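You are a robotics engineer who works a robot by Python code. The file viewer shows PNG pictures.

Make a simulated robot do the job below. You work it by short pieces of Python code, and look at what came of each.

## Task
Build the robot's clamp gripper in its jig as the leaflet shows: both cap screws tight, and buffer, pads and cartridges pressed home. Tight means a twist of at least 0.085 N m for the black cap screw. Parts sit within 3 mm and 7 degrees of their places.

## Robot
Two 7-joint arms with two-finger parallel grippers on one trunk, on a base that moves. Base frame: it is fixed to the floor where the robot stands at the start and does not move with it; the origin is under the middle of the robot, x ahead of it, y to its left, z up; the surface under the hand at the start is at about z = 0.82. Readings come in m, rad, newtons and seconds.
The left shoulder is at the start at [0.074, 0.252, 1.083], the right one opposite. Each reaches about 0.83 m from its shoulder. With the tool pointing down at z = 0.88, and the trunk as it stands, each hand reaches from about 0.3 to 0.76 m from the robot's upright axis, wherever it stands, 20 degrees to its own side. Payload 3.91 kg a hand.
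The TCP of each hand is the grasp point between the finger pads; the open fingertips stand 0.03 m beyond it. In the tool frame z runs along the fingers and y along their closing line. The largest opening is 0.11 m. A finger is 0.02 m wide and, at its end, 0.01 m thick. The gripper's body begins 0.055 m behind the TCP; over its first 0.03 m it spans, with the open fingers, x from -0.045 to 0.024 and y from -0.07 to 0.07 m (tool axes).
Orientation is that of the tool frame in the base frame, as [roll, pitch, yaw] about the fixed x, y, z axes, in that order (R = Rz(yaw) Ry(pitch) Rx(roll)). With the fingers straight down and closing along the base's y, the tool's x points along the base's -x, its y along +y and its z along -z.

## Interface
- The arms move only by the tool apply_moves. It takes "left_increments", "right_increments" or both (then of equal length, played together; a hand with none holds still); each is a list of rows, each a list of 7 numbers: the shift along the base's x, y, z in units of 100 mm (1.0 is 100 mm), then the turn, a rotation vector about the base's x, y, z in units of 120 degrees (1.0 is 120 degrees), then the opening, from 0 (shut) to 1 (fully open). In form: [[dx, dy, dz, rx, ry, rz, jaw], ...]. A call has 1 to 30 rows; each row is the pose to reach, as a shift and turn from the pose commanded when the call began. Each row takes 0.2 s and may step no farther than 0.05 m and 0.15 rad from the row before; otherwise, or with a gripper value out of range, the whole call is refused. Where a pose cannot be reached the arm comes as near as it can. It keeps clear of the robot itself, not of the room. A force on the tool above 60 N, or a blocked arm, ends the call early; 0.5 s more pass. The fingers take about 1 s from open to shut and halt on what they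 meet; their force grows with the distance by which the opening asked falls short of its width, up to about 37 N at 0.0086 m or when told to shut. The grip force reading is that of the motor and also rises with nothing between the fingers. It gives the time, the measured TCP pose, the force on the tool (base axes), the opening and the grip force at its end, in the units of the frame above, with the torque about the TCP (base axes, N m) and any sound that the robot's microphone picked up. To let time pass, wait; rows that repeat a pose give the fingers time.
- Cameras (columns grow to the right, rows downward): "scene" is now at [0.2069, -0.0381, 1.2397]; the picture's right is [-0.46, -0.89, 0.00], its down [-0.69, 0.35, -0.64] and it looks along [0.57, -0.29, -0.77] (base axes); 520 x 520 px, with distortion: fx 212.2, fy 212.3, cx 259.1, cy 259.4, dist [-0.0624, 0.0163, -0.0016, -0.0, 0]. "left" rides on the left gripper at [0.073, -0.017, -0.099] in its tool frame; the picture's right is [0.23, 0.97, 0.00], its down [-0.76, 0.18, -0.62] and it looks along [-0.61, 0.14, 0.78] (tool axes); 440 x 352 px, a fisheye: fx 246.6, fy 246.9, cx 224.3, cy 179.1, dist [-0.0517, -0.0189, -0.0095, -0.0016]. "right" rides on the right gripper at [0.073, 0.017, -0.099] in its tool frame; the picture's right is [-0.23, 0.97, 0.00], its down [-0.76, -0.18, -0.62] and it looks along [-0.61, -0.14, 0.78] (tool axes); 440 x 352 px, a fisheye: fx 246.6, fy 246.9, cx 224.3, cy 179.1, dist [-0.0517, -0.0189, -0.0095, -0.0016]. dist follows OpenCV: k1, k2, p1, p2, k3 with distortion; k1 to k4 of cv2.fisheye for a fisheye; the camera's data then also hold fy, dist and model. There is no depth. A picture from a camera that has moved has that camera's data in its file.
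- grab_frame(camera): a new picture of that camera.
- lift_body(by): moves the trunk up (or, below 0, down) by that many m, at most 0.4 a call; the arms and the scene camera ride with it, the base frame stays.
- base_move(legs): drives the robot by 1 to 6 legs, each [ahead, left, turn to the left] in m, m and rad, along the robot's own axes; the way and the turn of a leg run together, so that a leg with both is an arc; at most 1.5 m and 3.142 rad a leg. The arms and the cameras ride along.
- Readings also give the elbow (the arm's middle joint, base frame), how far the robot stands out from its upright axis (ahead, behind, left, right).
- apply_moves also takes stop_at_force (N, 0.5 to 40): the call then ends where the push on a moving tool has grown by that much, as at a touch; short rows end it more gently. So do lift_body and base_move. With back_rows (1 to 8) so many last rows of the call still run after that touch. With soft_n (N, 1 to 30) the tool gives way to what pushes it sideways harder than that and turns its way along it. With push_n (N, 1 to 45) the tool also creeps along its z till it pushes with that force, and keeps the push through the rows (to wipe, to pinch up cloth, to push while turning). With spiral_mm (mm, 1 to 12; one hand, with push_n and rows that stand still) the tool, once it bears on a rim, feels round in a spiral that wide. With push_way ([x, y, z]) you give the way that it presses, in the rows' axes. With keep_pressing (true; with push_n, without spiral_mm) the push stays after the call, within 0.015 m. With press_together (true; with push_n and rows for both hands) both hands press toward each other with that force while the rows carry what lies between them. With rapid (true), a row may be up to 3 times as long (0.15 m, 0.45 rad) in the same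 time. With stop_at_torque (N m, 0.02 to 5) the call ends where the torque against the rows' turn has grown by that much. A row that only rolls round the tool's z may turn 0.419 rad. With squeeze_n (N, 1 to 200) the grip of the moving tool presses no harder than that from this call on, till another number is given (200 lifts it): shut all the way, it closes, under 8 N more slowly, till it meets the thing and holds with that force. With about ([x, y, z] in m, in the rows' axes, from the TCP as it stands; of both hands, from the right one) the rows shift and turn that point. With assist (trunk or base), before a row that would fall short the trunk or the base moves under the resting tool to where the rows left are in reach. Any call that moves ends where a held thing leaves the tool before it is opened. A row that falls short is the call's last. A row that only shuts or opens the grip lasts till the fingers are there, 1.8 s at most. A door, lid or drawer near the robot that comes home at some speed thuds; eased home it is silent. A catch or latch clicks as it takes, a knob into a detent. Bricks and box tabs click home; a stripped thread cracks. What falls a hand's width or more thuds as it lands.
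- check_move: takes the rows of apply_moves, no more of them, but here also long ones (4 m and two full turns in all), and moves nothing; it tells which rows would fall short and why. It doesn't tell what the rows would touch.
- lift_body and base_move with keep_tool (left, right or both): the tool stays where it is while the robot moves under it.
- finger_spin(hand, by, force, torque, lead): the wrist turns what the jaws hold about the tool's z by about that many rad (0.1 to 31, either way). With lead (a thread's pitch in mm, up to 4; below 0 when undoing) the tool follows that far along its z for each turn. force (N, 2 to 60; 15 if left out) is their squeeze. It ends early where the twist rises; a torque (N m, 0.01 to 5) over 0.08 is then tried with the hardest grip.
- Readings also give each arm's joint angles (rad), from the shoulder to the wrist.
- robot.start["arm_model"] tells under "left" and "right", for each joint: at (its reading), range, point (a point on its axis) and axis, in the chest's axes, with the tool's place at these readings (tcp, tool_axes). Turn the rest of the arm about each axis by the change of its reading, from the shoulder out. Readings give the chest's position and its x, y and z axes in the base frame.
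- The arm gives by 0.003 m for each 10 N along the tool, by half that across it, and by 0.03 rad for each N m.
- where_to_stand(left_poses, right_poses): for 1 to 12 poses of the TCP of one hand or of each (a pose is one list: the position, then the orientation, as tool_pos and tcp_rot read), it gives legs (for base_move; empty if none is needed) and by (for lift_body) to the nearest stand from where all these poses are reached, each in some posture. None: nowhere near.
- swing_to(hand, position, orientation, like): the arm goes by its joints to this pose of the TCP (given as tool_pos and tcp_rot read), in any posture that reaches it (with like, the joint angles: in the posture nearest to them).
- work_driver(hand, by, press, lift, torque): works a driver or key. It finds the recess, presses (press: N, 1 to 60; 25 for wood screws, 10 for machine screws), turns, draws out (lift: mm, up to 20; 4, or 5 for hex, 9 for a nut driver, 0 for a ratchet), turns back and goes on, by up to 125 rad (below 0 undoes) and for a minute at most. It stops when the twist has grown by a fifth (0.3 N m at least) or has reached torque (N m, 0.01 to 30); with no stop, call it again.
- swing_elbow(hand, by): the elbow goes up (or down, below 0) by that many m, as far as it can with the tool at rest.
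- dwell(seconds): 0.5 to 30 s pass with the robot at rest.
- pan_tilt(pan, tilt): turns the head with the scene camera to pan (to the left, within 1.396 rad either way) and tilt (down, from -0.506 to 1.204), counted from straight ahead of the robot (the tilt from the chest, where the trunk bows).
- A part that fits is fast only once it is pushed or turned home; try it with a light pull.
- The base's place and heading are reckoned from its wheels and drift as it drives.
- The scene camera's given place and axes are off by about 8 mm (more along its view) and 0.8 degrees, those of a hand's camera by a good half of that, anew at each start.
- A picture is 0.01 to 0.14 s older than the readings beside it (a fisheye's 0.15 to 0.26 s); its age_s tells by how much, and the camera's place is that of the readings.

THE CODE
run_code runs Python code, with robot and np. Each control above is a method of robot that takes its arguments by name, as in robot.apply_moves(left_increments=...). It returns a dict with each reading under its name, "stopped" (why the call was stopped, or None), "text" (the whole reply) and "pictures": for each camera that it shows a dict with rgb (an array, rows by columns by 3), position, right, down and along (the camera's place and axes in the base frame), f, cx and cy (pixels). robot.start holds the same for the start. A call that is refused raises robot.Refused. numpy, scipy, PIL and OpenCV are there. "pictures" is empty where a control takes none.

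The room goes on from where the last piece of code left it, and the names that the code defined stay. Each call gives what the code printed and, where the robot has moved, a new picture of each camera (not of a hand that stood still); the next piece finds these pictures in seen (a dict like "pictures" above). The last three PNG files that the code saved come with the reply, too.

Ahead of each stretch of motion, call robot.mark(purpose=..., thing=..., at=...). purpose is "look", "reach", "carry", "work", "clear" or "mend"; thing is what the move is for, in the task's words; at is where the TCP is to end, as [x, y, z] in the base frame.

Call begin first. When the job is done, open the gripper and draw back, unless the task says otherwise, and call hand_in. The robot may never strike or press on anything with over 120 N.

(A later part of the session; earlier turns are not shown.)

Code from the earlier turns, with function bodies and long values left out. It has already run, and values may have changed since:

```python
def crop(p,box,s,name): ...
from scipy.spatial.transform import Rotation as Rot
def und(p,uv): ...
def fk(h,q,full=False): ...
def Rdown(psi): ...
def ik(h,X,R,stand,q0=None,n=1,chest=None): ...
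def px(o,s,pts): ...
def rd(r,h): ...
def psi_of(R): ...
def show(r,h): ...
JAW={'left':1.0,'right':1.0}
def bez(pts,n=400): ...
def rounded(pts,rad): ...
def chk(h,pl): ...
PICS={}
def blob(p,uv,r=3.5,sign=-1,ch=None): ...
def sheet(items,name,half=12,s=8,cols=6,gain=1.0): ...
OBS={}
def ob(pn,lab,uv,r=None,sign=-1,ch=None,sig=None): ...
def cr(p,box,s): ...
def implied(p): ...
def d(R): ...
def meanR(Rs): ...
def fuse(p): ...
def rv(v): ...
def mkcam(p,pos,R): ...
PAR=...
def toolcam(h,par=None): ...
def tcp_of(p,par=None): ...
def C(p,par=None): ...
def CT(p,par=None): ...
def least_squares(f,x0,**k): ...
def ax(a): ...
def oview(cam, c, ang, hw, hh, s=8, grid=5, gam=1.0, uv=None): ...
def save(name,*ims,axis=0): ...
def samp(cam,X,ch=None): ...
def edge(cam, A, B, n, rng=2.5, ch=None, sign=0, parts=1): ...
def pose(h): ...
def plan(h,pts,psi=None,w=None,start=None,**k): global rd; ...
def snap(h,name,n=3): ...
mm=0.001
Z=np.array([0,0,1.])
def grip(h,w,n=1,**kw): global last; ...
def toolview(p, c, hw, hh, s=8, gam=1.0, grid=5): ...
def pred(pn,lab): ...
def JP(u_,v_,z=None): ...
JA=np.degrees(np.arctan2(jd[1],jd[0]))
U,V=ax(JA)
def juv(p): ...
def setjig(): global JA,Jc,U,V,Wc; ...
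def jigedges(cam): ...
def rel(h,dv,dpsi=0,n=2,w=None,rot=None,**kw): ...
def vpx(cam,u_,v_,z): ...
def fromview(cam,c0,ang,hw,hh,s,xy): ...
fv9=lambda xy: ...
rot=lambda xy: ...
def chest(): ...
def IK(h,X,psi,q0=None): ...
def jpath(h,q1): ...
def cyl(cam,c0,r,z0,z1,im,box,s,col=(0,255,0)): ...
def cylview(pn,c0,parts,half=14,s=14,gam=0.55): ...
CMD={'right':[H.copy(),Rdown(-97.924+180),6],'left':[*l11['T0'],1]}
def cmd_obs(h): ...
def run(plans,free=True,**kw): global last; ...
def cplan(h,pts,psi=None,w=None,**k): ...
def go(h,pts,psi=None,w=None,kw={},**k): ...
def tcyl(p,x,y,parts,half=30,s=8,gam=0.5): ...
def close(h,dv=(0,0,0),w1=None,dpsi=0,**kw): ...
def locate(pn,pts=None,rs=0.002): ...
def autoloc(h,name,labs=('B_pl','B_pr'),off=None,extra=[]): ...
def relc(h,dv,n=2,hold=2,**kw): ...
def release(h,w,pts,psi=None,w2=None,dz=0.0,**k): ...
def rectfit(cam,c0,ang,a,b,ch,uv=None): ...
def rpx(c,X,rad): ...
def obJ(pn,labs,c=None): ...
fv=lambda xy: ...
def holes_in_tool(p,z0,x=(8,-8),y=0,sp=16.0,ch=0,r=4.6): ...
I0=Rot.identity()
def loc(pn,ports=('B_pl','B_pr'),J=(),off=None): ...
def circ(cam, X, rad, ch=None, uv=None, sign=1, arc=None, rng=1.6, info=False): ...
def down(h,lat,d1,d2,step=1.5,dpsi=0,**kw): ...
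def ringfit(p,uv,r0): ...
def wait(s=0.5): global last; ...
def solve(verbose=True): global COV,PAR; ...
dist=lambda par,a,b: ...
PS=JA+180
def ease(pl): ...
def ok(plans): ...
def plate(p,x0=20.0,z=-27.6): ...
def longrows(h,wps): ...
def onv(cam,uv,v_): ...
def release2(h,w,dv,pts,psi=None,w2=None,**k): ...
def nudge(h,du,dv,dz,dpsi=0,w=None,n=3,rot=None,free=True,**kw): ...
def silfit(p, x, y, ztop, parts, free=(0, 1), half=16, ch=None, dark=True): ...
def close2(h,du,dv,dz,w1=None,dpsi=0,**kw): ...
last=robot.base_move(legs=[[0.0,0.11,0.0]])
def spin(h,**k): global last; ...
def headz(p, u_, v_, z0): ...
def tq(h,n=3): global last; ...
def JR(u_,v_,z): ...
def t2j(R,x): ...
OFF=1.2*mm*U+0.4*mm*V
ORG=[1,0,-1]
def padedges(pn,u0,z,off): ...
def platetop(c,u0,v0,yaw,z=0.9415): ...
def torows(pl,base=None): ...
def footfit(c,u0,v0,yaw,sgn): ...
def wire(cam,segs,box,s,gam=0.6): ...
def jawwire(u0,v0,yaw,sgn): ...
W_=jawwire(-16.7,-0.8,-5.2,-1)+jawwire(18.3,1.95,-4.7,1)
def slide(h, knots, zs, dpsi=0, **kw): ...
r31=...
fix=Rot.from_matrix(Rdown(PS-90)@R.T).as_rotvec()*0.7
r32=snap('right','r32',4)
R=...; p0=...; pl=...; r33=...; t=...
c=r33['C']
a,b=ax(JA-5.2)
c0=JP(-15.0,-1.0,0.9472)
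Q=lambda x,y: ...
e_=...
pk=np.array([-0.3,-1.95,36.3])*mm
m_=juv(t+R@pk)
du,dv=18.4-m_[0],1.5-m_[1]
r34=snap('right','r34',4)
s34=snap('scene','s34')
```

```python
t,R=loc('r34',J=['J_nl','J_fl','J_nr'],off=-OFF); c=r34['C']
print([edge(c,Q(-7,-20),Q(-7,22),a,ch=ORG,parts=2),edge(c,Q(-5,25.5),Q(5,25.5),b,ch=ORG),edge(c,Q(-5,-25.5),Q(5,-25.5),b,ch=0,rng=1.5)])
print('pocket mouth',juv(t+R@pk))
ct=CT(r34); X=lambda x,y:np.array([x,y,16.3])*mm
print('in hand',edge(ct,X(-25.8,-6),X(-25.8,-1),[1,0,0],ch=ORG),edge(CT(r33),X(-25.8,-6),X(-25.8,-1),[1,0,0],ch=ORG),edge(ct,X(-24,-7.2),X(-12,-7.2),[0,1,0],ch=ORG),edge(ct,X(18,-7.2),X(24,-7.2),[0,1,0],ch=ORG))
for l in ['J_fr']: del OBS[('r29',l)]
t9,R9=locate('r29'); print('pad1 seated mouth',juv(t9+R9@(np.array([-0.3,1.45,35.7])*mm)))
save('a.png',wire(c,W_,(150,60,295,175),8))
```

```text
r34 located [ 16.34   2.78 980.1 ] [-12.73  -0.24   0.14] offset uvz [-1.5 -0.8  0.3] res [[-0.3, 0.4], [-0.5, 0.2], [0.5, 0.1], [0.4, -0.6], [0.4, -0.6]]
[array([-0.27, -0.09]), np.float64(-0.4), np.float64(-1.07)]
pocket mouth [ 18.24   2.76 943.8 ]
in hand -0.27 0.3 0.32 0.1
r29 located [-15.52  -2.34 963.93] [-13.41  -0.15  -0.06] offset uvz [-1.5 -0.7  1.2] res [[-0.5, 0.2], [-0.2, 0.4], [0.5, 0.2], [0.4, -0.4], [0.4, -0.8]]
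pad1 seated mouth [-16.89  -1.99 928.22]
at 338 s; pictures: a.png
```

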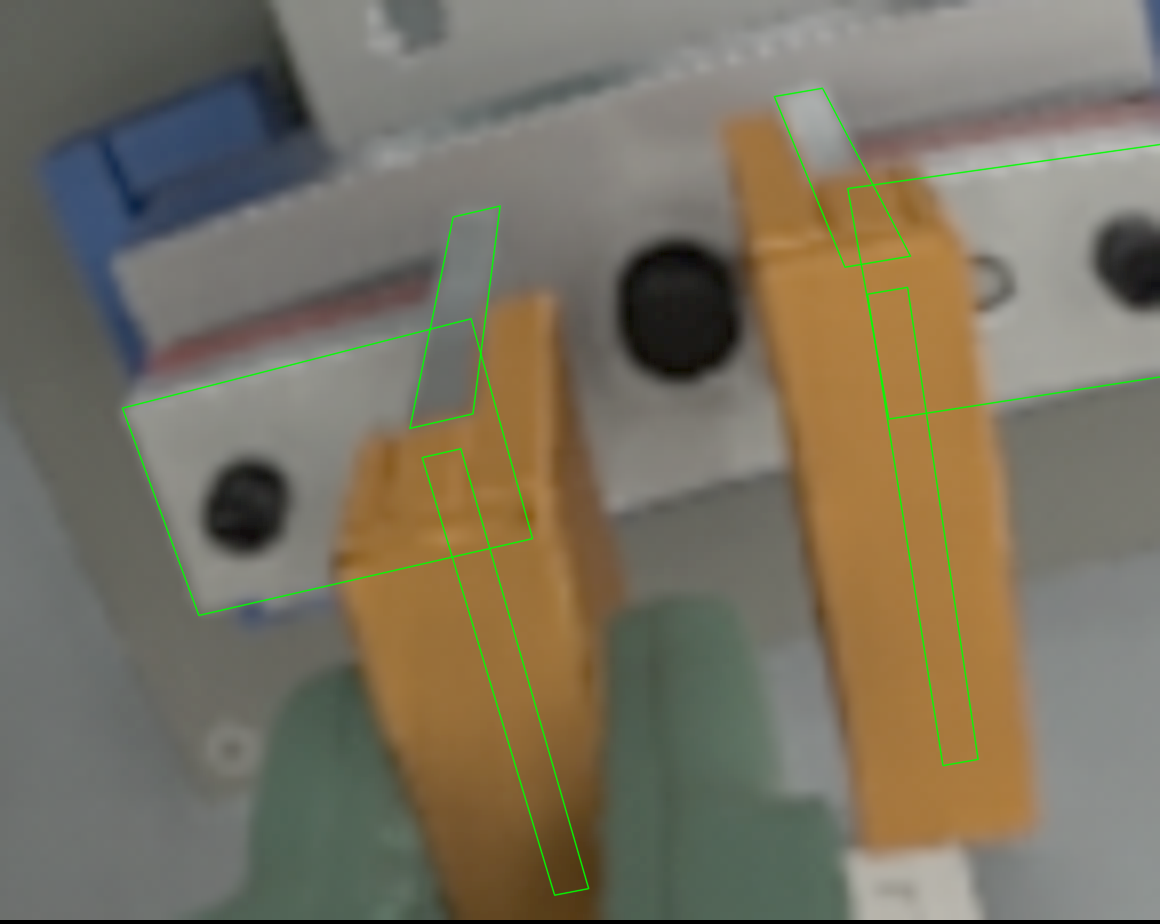

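```python
save('a.png',*[toolview(p,[0.007,0,0.0163],40,15,14,gam=0.6) for p in (r32,r33,r34)])
for p in (r32,r33,r34):
    ct=CT(p); print(p['name'],'far',edge(ct,X(-25.8,-6),X(-25.8,-2),[1,0,0],ch=2),'mouth',edge(ct,X(32.5,-1),X(32.5,2),[1,0,0],ch=2),'long wall',edge(ct,X(39.5,7.5),X(39.5,10),[1,0,0],ch=2))
```

```text
r32 far -1.27 mouth 0.26 long wall 0.14
r33 far -0.13 mouth 0.06 long wall -0.41
r34 far -0.08 mouth 0.49 long wall 0.3
at 338 s; pictures: a.png
```

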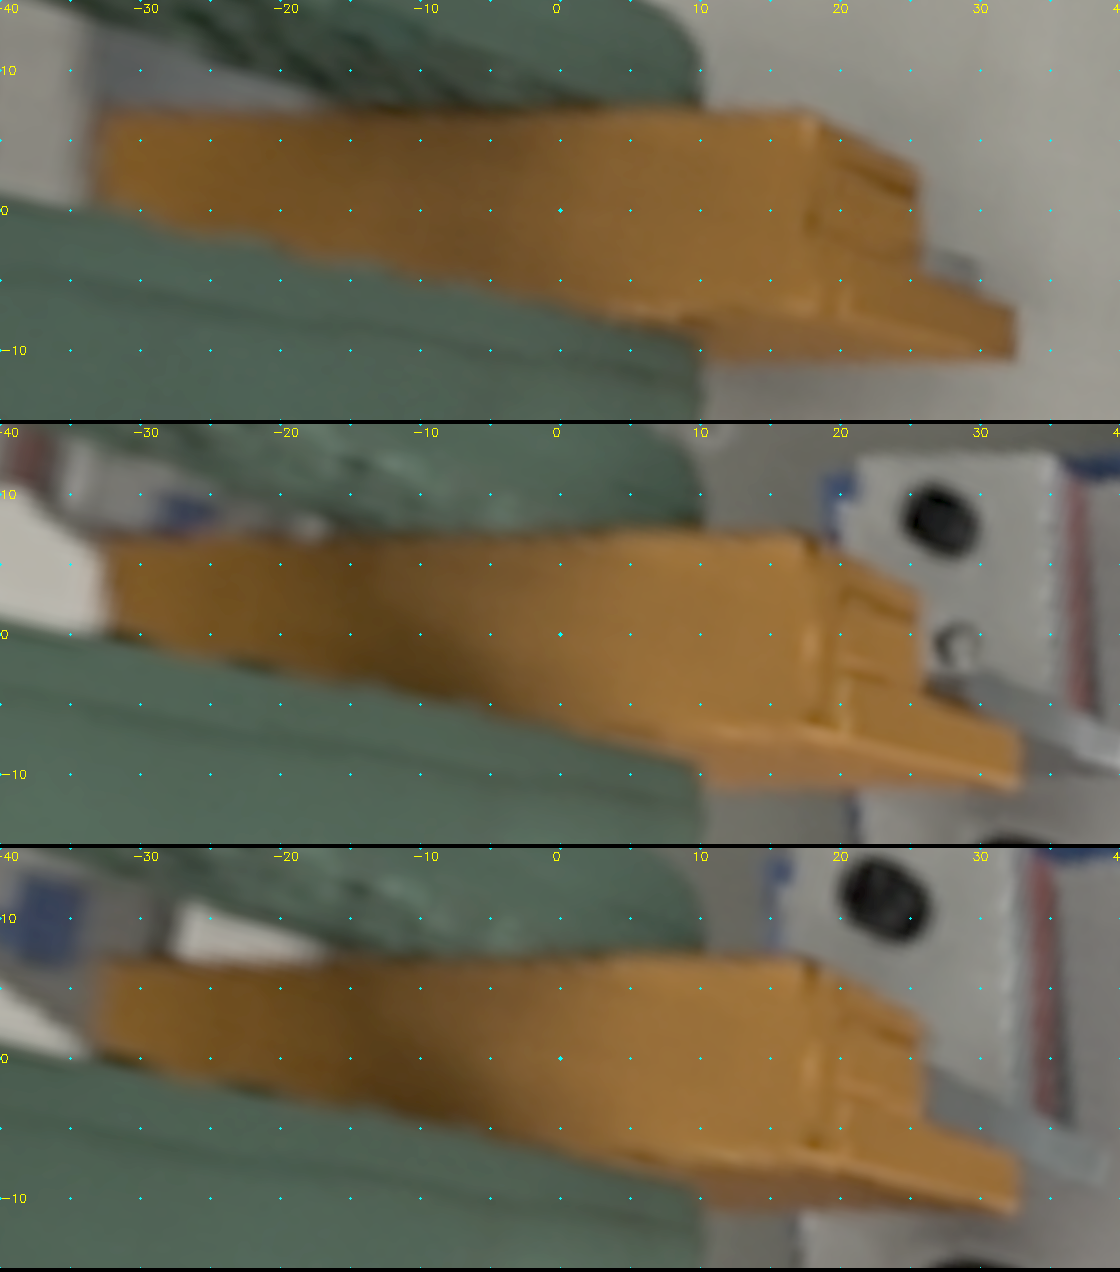

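```python
lat=(-0.15*U-1.9*V)*mm; j=JAW['right']
pl=[(lat*0.5+1*mm*Z,I0,j),(lat+0.5*mm*Z,I0,j)]+[(lat-z*mm*Z,I0,j) for z in np.arange(1.4,19.5,1.8)]
run({'right':pl},free=False,stop_at_force=8); wait()
```

```text
right t 340.9 pos [ 0.5374 -0.3004  0.9644] psi -12.52 tilt [-0.08  0.17] F [-0.2, 2.6, 7.5] T [0.09, -0.03, 0.06] w 0.0137 ff 36.8 q [ 2.25  0.17 -1.53  1.63  1.72 -1.62  1.56] stopped: None
   > right joints allow a turn about the tool's z of: [1.396, -4.538]
   > heard: snap
    right at [ 17.49   1.44 964.23] [-12.55  -0.04   0.21]
mean F [-0.24, 0.09, 0.0] [0.12, 2.21, 7.58]
at 341 s; pictures: scene, right
```

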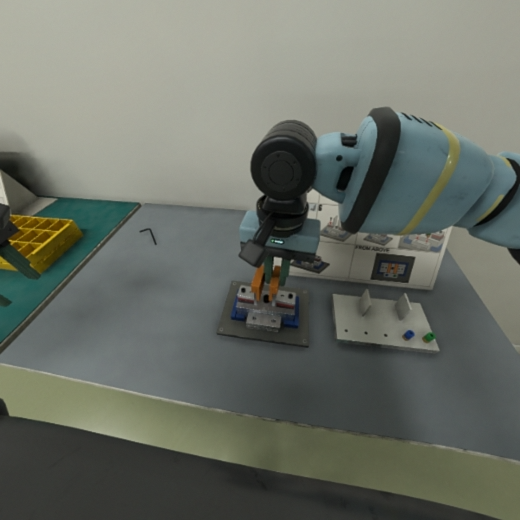

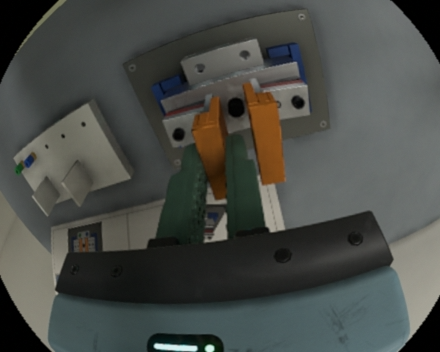

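```python
robot.mark(purpose='work',thing='pad',at=pose('right')[0].tolist())
relc('right',-2*mm*Z-0.4*mm*U,2,0)
F=0.5*(last['right_contact_force'][2]+7.6+2*2.14)
relc('right',(F+1.7)/2.14*mm*Z,3,0); wait()
# cartridge size, from the tray pictures
parts=[(0.0068,0.8405,0.8545),(0.0055,0.8336,0.8405)]
save('a.png',np.hstack([cylview(C(pn),JP(289.8,-29.3)+o,parts,half=22,s=7,gam=0.7) for pn,o in [('r7',0*OFF),('r26',OFF),('r20',OFF),('r3',0*OFF)]]),np.hstack([cylview(C(pn),JP(329.8,-29.3)+o,[(1e-6,.8336,.8545)],half=22,s=7,gam=0.7) for pn,o in [('r1',0*OFF),('r27',OFF),('r20',OFF),('r31',OFF)]]))
crop(PICS['s25'],(130,185,215,290),9,'b.png')
```

```text
right t 342.0 pos [ 0.5375 -0.3004  0.9644] psi -12.64 tilt [-0.1   0.06] F [-2.3, -0.5, 12.1] T [0.1, 0.02, 0.02] w 0.0137 ff 37.1 q [ 2.25  0.16 -1.53  1.62  1.72 -1.63  1.55] stopped: None
   > right joints allow a turn about the tool's z of: [1.396, -4.538]
    right at [ 17.48   1.56 964.23] [-12.62  -0.07   0.13]
right t 342.8 pos [ 0.5378 -0.3005  0.9645] psi -12.64 tilt [-0.22  0.08] F [-2.3, 0.8, 0.8] T [0.16, -0.05, 0.01] w 0.0137 ff 37.1 q [ 2.25  0.16 -1.53  1.62  1.72 -1.63  1.55] stopped: None
   > right joints allow a turn about the tool's z of: [1.396, -4.538]
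    right at [ 17.25   1.66 963.88] [-12.63  -0.22   0.12]
mean F [0.19, 0.41, -0.12] [-2.59, -0.11, 0.65]
at 343 s; pictures: scene, a.png, b.png
```

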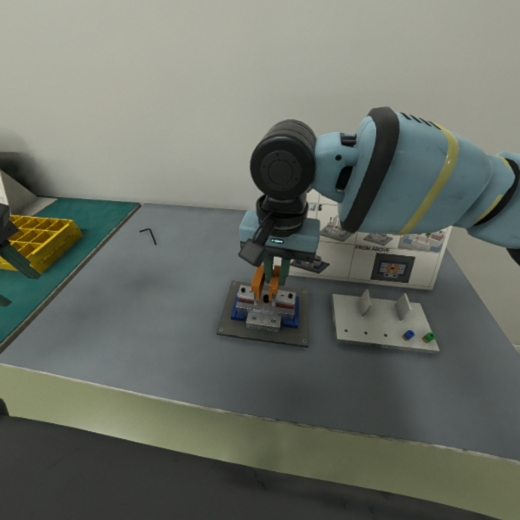

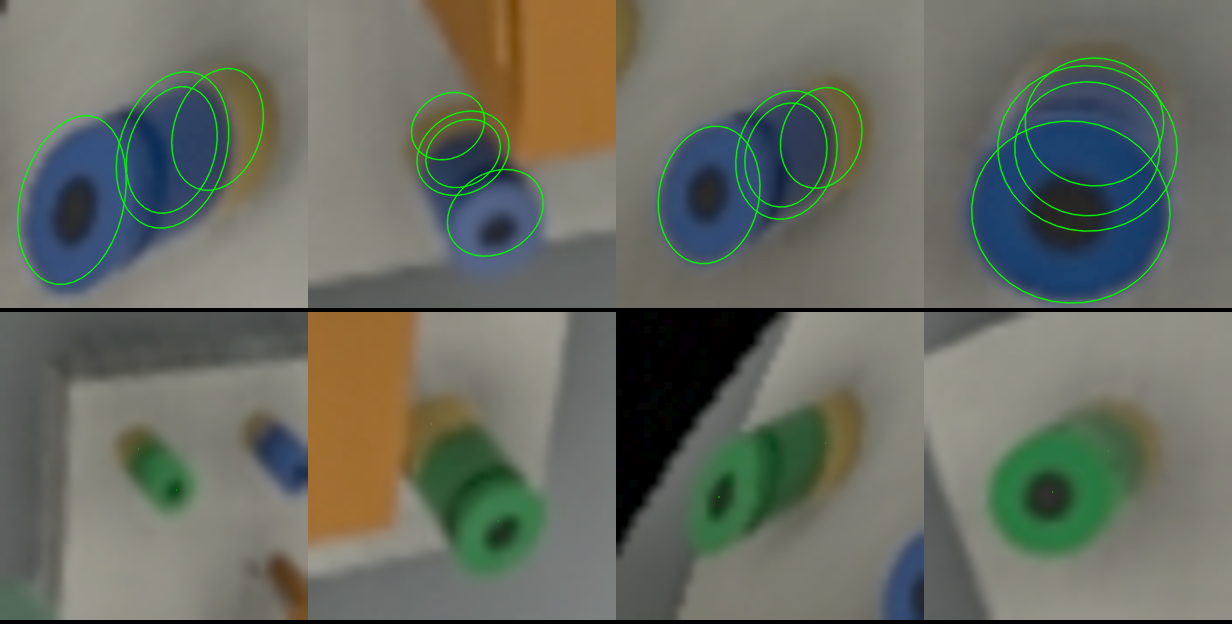

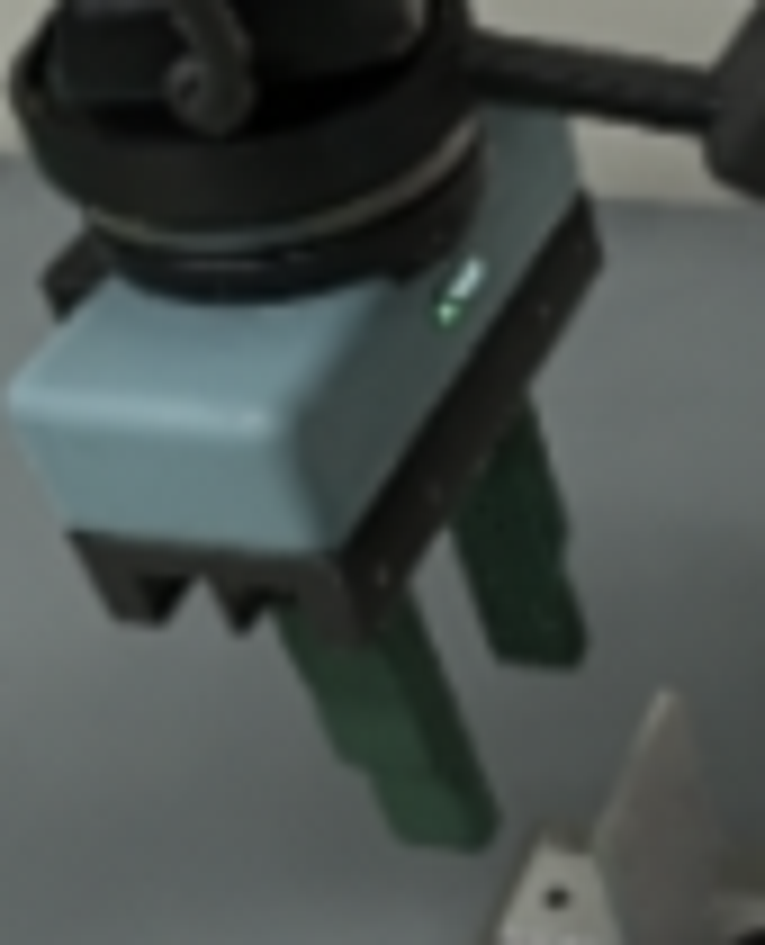

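```python
z0=pose('right')[0][2]
relc('right',1.1*mm*Z-0.35*mm*V,2,0); tx=last['text']; wait()
held=pose('right')[0][2]-z0<0.001 and 'pop' not in tx+last['text'] and last['right_mean force'][2]<-0.9
print(held)
RT=rv(np.radians(16)*U)@Rdown(PS-90); GP=np.array([0,-0.35,26])*mm
def tcp_for(G): return np.array(G)-RT@GP
if held:
    p0=CMD['right'][0].copy(); Hg=tcp_for(JR(329.9,-29.0,0.872))
    robot.mark(purpose='reach',thing='green cartridge',at=tcp_for(JR(329.9,-29.0,0.8505)).tolist())
    pl=ease(release2('right',0.0195,-1.5*mm*Z,[[p0[0],p0[1],1.003],JR(110,-10,0.995),Hg+0.04*Z,Hg],PS-90,0.026,v=0.028,rad=0.018,wspan=(0.3,0.9),turn=(0.25,0.9),R1=RT))
    c_=CMD['right']; rr=Rot.from_matrix(RT@c_[1].T).as_rotvec()/(2*np.pi/3)
    tx=robot.check_move(right_increments=[[*((tcp_for(g)-c_[0])*10),*rr,0.2] for g in [JR(330,-29,0.87),JR(330,-29,0.85),JR(20,-37.5,0.91),JR(20,-37.5,0.866),JR(290,-29,0.85),JR(-20,-37.5,0.92),JR(-20,-37.5,0.866)]])['text']; print(tx)
    if 'every row' in tx and ok({'right':pl}):
        run({'right':pl}); wait(); r35=snap('right','r35',5); s35=snap('scene','s35')
        print(juv(circ(C('r35'),PAR['green']+OFF,2.8,ch=1,info=True)),juv(circ(C('r35'),PAR['blue']+OFF,2.8,ch=2,info=True)))
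        crop(r35,(120,50,330,220),5,'a.png'); crop(s35,(210,230,330,355),8,'b.png')
    else: JAW['right']=0
```

```text
right t 343.9 pos [ 0.5372 -0.3012  0.9644] psi -12.64 tilt [-0.2   0.14] F [0.3, 0.0, -4.7] T [0.11, -0.04, 0.05] w 0.0137 ff 36.6 q [ 2.25  0.17 -1.53  1.63  1.72 -1.63  1.56] stopped: None
   > right joints allow a turn about the tool's z of: [1.396, -4.538]
    right at [ 17.61   1.53 963.84] [-12.61  -0.21   0.14]
mean F [-0.29, -0.2, 0.19] [-0.56, 0.36, -5.78]
True
every row is in reach
19 every row is in reach
right t 348.9 pos [ 0.4578 -0.607   0.8967] psi -7.83 tilt [15.62 -2.24] F [-0.6, 0.0, -0.2] T [0.01, 0.01, 0.02] w 0.0261 ff 0.0 q [ 2.11  1.22 -1.6   2.35  1.3  -1.44  1.15] stopped: None
   > right joints allow a turn about the tool's z of: [1.745, -4.189]
    right at [332.   -34.48 896.58] [-7.87 15.65 -2.24] err [ 0.6  0.6 -0.2]
mean F [-0.04, -0.09, 0.18] [-0.38, -0.32, -0.42]
r35 fused [ 0.4581 -0.6073  0.8967] [-7.94 15.64 -2.26] fk [ 0.4572 -0.6068  0.895 ] [-7.94 15.6  -2.29]
circle [ 464.73 -608.03  854.52] r 2.69
circle [ 470.22 -568.27  854.52] r 2.73
[331.88 -27.83 854.52] [291.74 -27.9  854.52]
at 349 s; pictures: scene, right, a.png, b.png
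```

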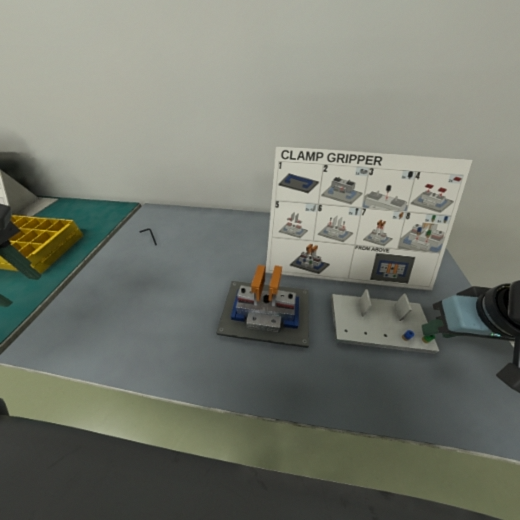

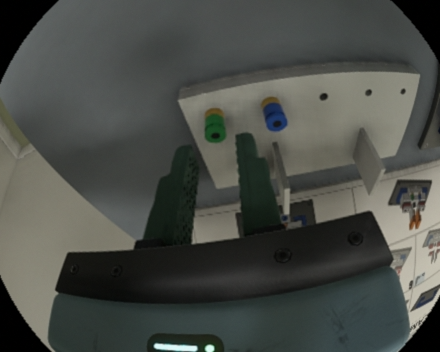

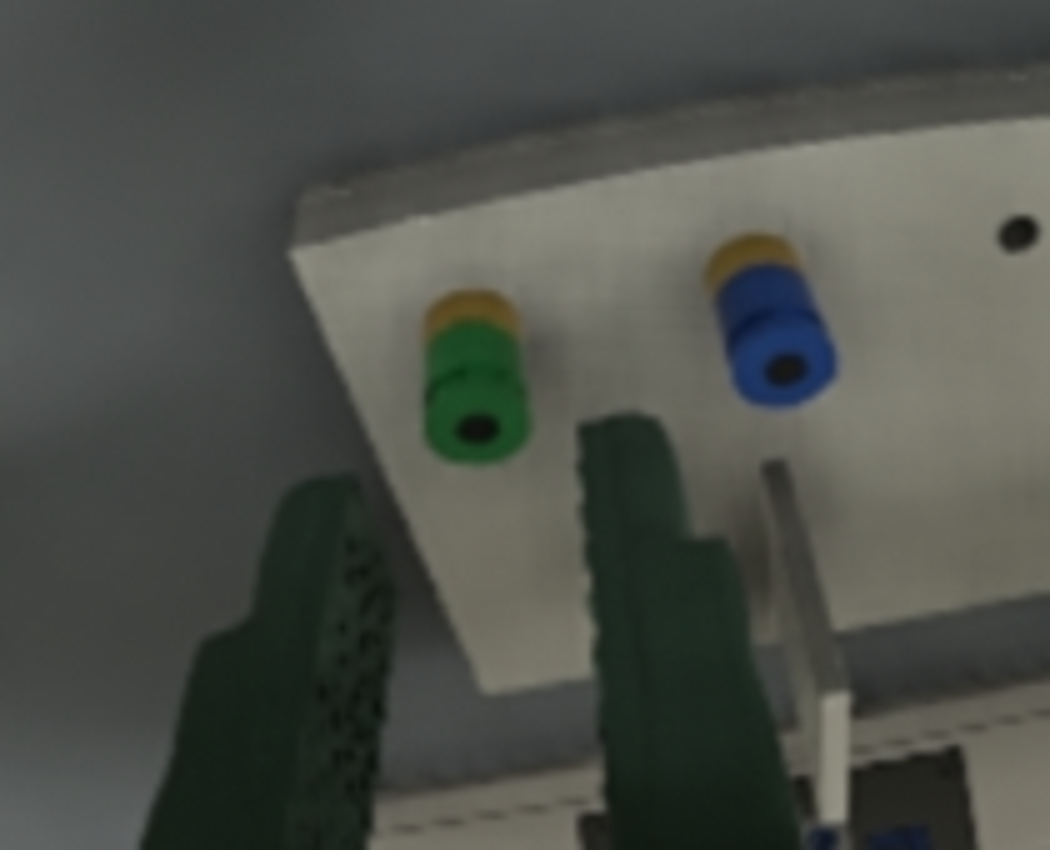

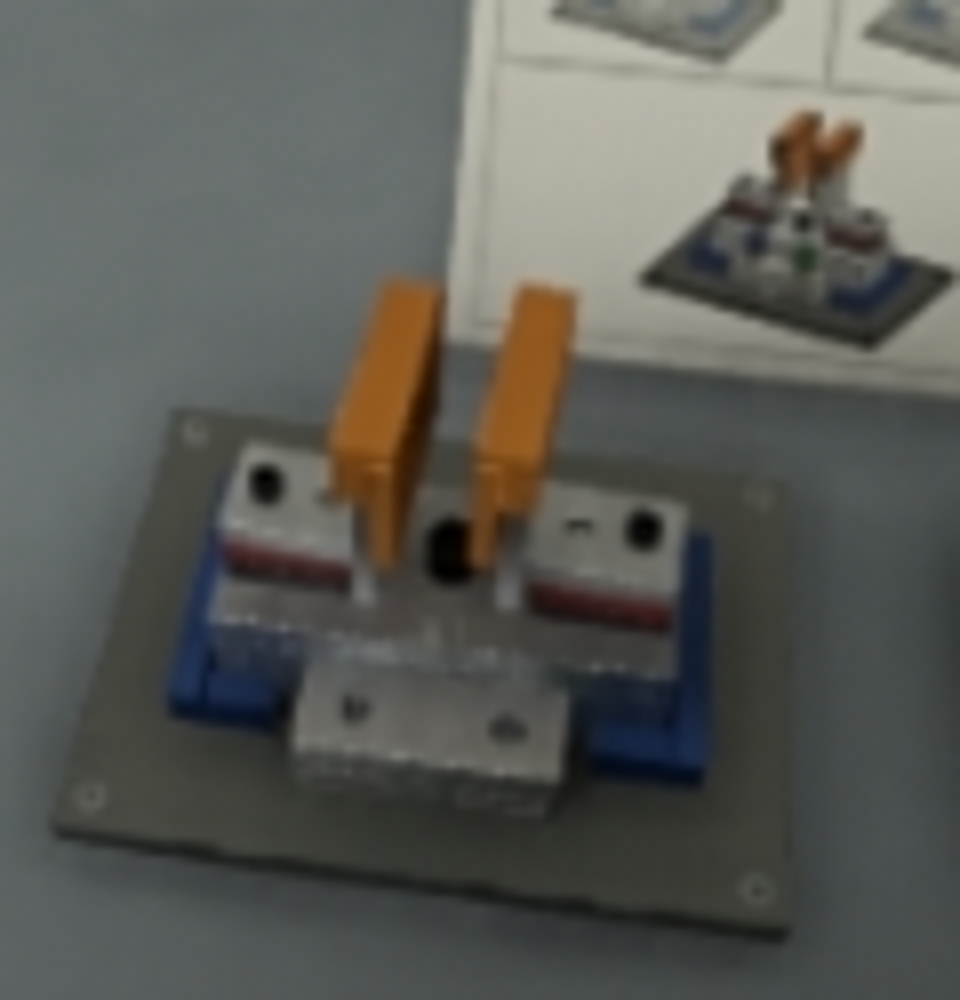

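```python
t,R=r35['T0']; e=np.array([331.8,-28.0,850.3])-juv(t+R@GP); print(e)
nudge('right',*e,n=5,w=0.022); close('right'); r36=snap('right','r36',4)
if 0.010<last['right_gripper_width']<0.016:
    T=tcp_for(JR(20.6,-37.5,0.886))
    robot.mark(purpose='carry',thing='green cartridge',at=tcp_for(JR(20.6,-37.5,0.8675)).tolist())
    p0=CMD['right'][0].copy()
    pl=ease(cplan('right',[p0+0.06*Z,T+0.025*Z-0.006*V,T],PS-90,v=0.026,rad=0.025,R1=RT))
    if ok({'right':pl}):
        run({'right':pl}); wait(); r37=snap('right','r37',6); s37=snap('scene','s37')
        crop(r37,(100,20,340,230),4.5,'a.png'); crop(s37,(200,220,350,370),6,'b.png')
```

```text
[ -0.66  -0.68 -21.37]
right t 350.7 pos [ 0.4568 -0.6049  0.8754] psi -7.83 tilt [15.62 -2.24] F [-0.5, 0.7, -0.2] T [0.01, -0.04, 0.01] w 0.0229 ff 0.0 q [ 2.06  1.22 -1.62  2.35  1.23 -1.4   1.18] stopped: None
   > right joints allow a turn about the tool's z of: [1.745, -4.189]
    right at [330.01 -36.24 874.34] [-7.88 15.61 -2.22] err [-0.5 -0.3 -0.7]
right t 351.3 pos [ 0.4569 -0.6055  0.875 ] psi -8.00 tilt [15.78 -2.25] F [-0.8, -1.0, 0.8] T [-0.07, 0.03, -0.02] w 0.0128 ff 37.0 q [ 2.06  1.22 -1.62  2.35  1.23 -1.41  1.18] stopped: None
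   > left_mean force: [-0.42, -0.27, -0.33]
   > right_mean force: [0.15, -0.62, 0.71]
   > right joints allow a turn about the tool's z of: [1.745, -4.189]
    right at [330.63 -36.14 874.28] [-7.99 15.7  -2.26]
r36 fused [ 0.4567 -0.6056  0.8743] [-7.99 15.7  -2.26] fk [ 0.4563 -0.6047  0.8736] [-8.01 15.62 -2.34]
18 every row is in reach
right t 355.2 pos [ 0.4925 -0.2981  0.911 ] psi -7.88 tilt [15.79 -2.22] F [0.0, 0.3, -0.1] T [0.0, 0.0, -0.03] w 0.0128 ff 36.9 q [ 2.17  0.18 -1.6   1.99  1.35 -1.6   1.8 ] stopped: None
   > right joints allow a turn about the tool's z of: [1.222, -4.712]
    right at [ 21.3  -43.8  910.93] [-7.89 15.68 -2.23] err [-0.1  0.4 -0. ]
mean F [-0.14, -0.36, 0.3] [-0.04, 0.3, -0.08]
r37 fused [ 0.4918 -0.2982  0.9111] [-7.91 15.61 -2.29] fk [ 0.4927 -0.298   0.9104] [-7.88 15.69 -2.31]
at 356 s; pictures: scene, right, a.png, b.png
```

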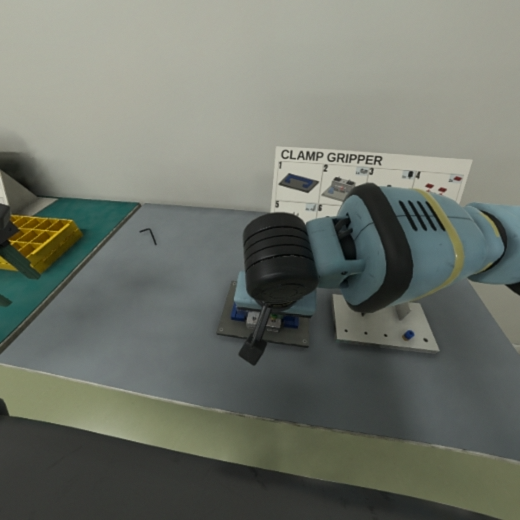

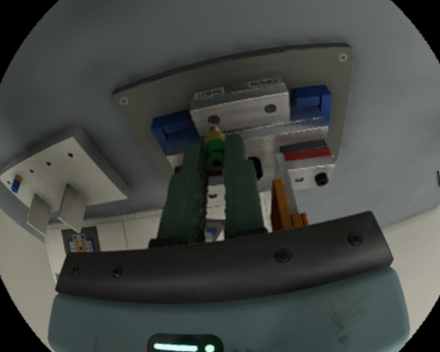

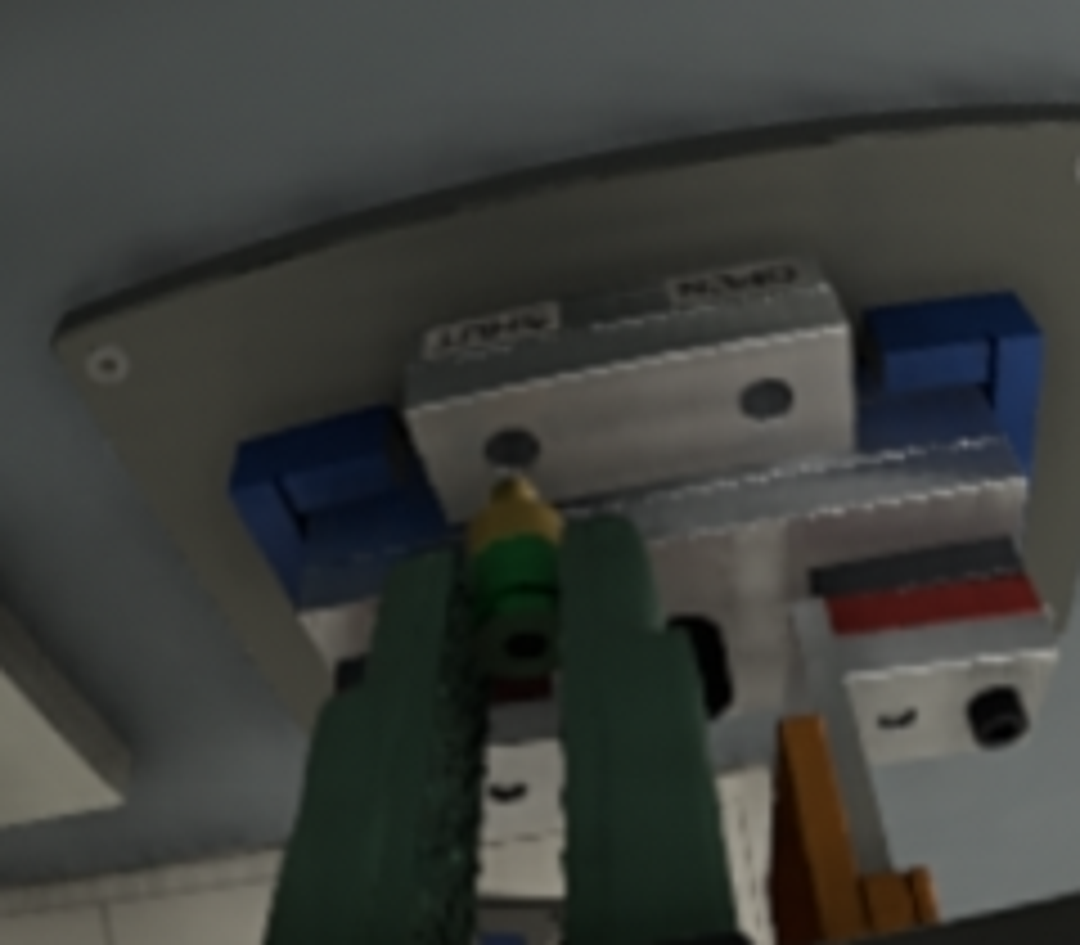

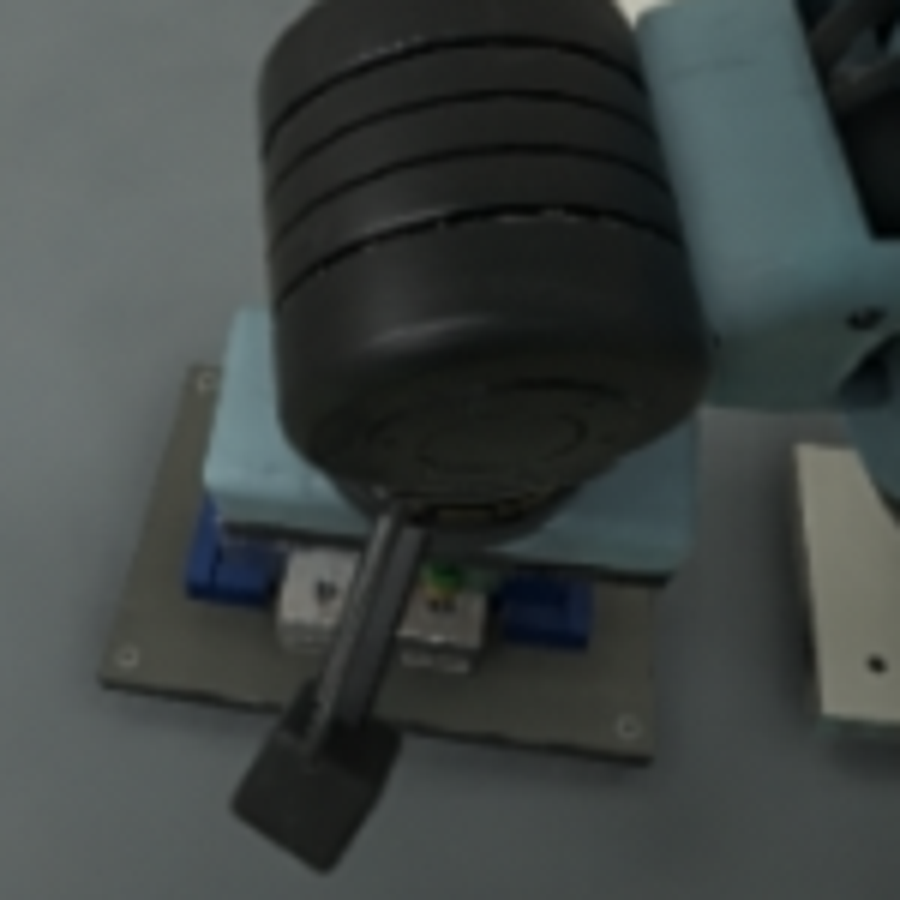

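```python
def cart(pg,ph,port,ch):
    t0,R0=pg['T0']; top=circ(C(pg),t0+R0@GP+(0.8545-(t0+R0@GP)[2])*Z,2.75,ch=ch,info=True,rng=1.2); tt=R0.T@(top-t0); axis=R0.T@Z
    print('top in tool',tt*1000)
    t,R=loc(ph['name'],ports=port,J=['J_nl','J_nr'],off=-OFF)
    top2=circ(ph['C'],t+R@tt,2.75,ch=ch,info=True,rng=1.2); print('slip',(top2-(t+R@tt))*1000)
    tip=t+R@(tt-0.029*axis); print('tip',juv(tip),'port',juv(PAR[port[0]]))
    th=np.linspace(0,2*np.pi,30); ring=lambda c0,r_:[c0+r_*mm*(np.cos(a)*U+np.sin(a)*V) for a in th]
    save('a.png',wire(ph['C'],[ring(t+R@tt,6.7),ring(t+R@(tt-0.021*axis),6.9),ring(tip,3.2),ring(PAR[port[0]],4.2)],(185,105,245,180),12),wire(ph['C'],[],(185,105,245,180),12),axis=1)
    return tt,axis,juv(PAR[port[0]])-juv(tip)
tt,axs,e=cart(r36,r37,['B_pr','B_pl'],1); print(e)
```

```text
circle [ 464.01 -606.82  854.5 ] r 2.63
top in tool [-1.6748 -0.1294 21.0692]
r37 located [ 19.9  -45.91 910.97] [-8.02 15.62 -2.12] offset uvz [-1.4 -1.9 -0.1] res [[-0.2, 0.1], [-0.3, 0.2], [0.5, -0.2], [0.4, -0.4]]
circle [ 497.39 -297.73  891.18] r 2.74
slip [-0.0186 -0.0368  0.    ]
tip [ 19.95 -38.56 862.18] port [ 20.57 -37.53 850.74]
[  0.62   1.03 -11.44]
at 356 s; pictures: a.png
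```

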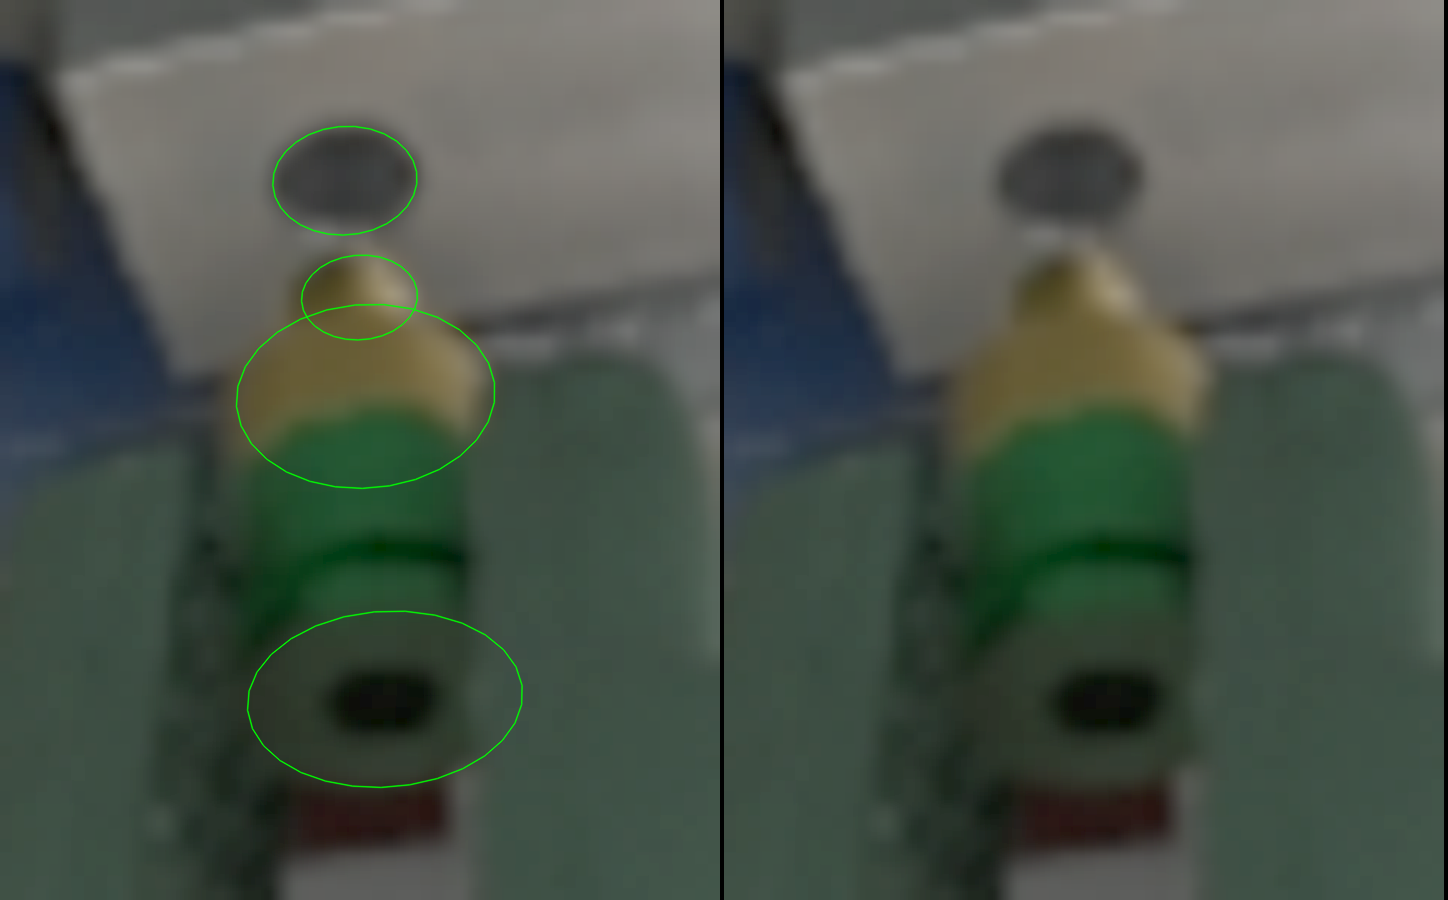

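```python
down('right',(0.35,0.3),7,23,step=1.5,stop_at_force=8); wait()
r38=snap('right','r38',4); t,R=loc('r38',ports=['B_pl'],J=['J_nl','J_nr'],off=-OFF); print('shoulder',juv(t+R@(tt-0.021*axs)))
crop(r38,(100,20,340,230),4.5,'a.png')
```

```text
right t 358.5 pos [ 0.491  -0.2962  0.8973] psi -8.00 tilt [15.95 -2.28] F [0.3, -0.3, -0.1] T [0.01, -0.03, 0.0] w 0.0131 ff 37.0 q [ 2.14  0.18 -1.62  1.99  1.31 -1.59  1.81] stopped: stopped in row 11 (right hand): the force on the tool changed by as much as was asked; the commanded pose now lies on the row's line, as far along as the tool got
   > right joints allow a turn about the tool's z of: [1.396, -4.712]
   > stopped in row 11 (right hand): the force on the tool changed by as much as was asked; the commanded pose now lies on the row's line, as far along as the tool got
    right at [ 20.39 -45.14 897.22] [-7.92 15.92 -2.26] err [0. 0. 0.]
mean F [-0.29, 0.05, -0.06] [0.13, 0.02, -1.63]
r38 fused [ 0.4908 -0.2972  0.8972] [-7.87 15.88 -2.27] fk [ 0.4924 -0.2985  0.8955] [-7.99 15.89 -2.37]
r38 located [ 19.78 -46.43 896.24] [-7.93 15.9  -2.12] offset uvz [-0.6 -1.3 -1. ] res [[-0.4, 0.3], [0.5, -0.3], [0.3, -0.3]]
shoulder [ 19.82 -38.86 855.48]
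at 359 s; pictures: scene, right, a.png
```

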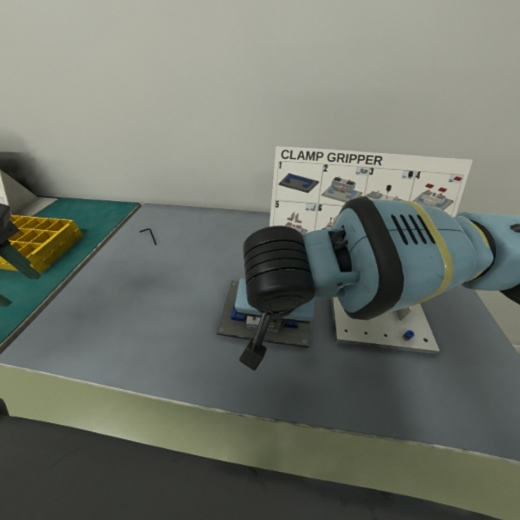

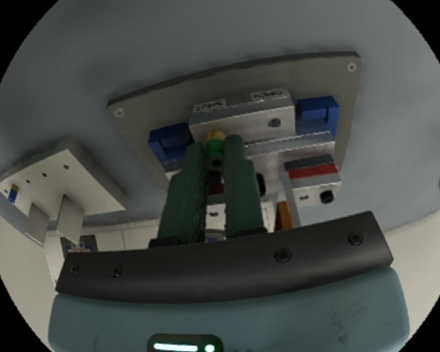

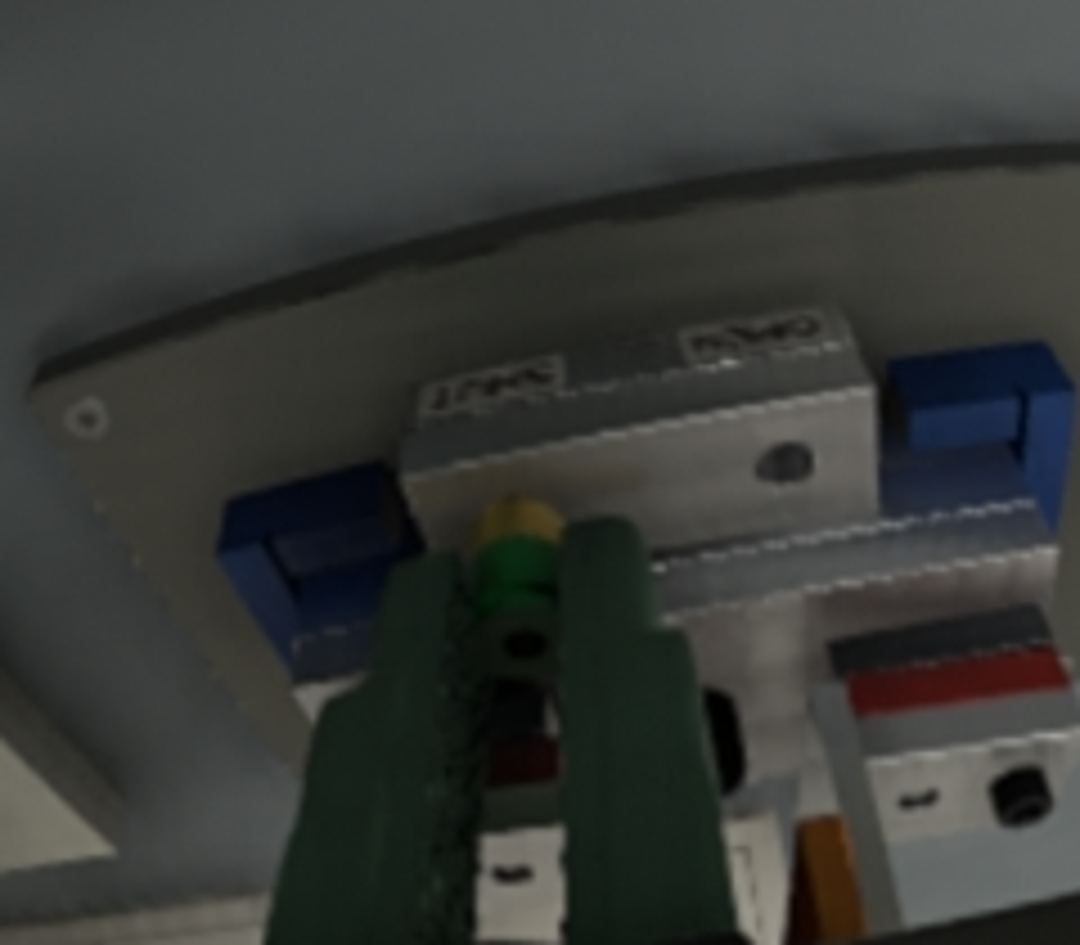

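```python
print(CMD['right'], JAW)
print(pose('right'))
```

```text
[array([ 0.4908, -0.2971,  0.8972]), array([[-0.9506,  0.138 ,  0.2779],
       [ 0.1323,  0.9904, -0.0395],
       [-0.2807, -0.0008, -0.9598]]), 1] {'left': np.float64(0.40909090909090906), 'right': np.float64(0.0)}
(array([ 0.4908, -0.2972,  0.8972]), array([[-0.9509,  0.1372,  0.2772],
       [ 0.1314,  0.9905, -0.0397],
       [-0.2801, -0.0013, -0.96  ]]))
at 359 s; pictures: none, as the robot has not moved
```

```python
ph=snap('right','g5',3)
ps=snap('scene','sg5',3)
crop(ph,(150,70,290,200),7,'a.png')
crop(ps,(210,230,330,355),8,'b.png')
print(last['text'])
```

```text
g5 fused [ 0.4908 -0.2972  0.8972] [-7.87 15.88 -2.27] fk [ 0.4924 -0.2985  0.8955] [-7.99 15.89 -2.37]
time: 359.0
left_tool_pos: [0.4848, 0.1299, 0.9987]
left_tcp_rot: [-3.141, -0.001, -1.71]
left_contact_force: [-0.1, -0.6, 0.1]
left_mean force: [-0.29, 0.05, -0.06]
left_wrist_torque: [-0.02, 0.01, -0.03]
left_gripper_width: 0.0446
left_finger_force: 0.0
left_joint angles: [2.25, 1.588, -1.354, 2.155, -1.368, 1.868, -0.977]
left_elbow: [0.2478, 0.3042, 1.0938]
right_tool_pos: [0.491, -0.2962, 0.8973]
right_tcp_rot: [-3.14, 0.284, 3.004]
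right_contact_force: [-0.8, 0.9, -2.2]
right_mean force: [0.13, 0.02, -1.63]
right_wrist_torque: [0.02, 0.01, -0.02]
right_gripper_width: 0.0131
right_finger_force: 37.3
right_joint angles: [2.143, 0.185, -1.618, 1.99, 1.309, -1.59, 1.813]
right_elbow: [0.4391, -0.5969, 1.092]
trunk travel left (down, up): [-0.348, 0.166]
robot x, y, heading: [0.0735, -0.2581, -0.132]
stands out: [0.465, 0.307, 0.652, 0.343]
chest position: [0.1316, -0.2706, 1.0936]
chest axes: [[0.8506, -0.1155, -0.5129], [0.1345, 0.9909, 0.0], [0.5083, -0.069, 0.8584]]
head pan, tilt: [0.148, 0.799]
at 359 s; pictures: a.png, b.png
```

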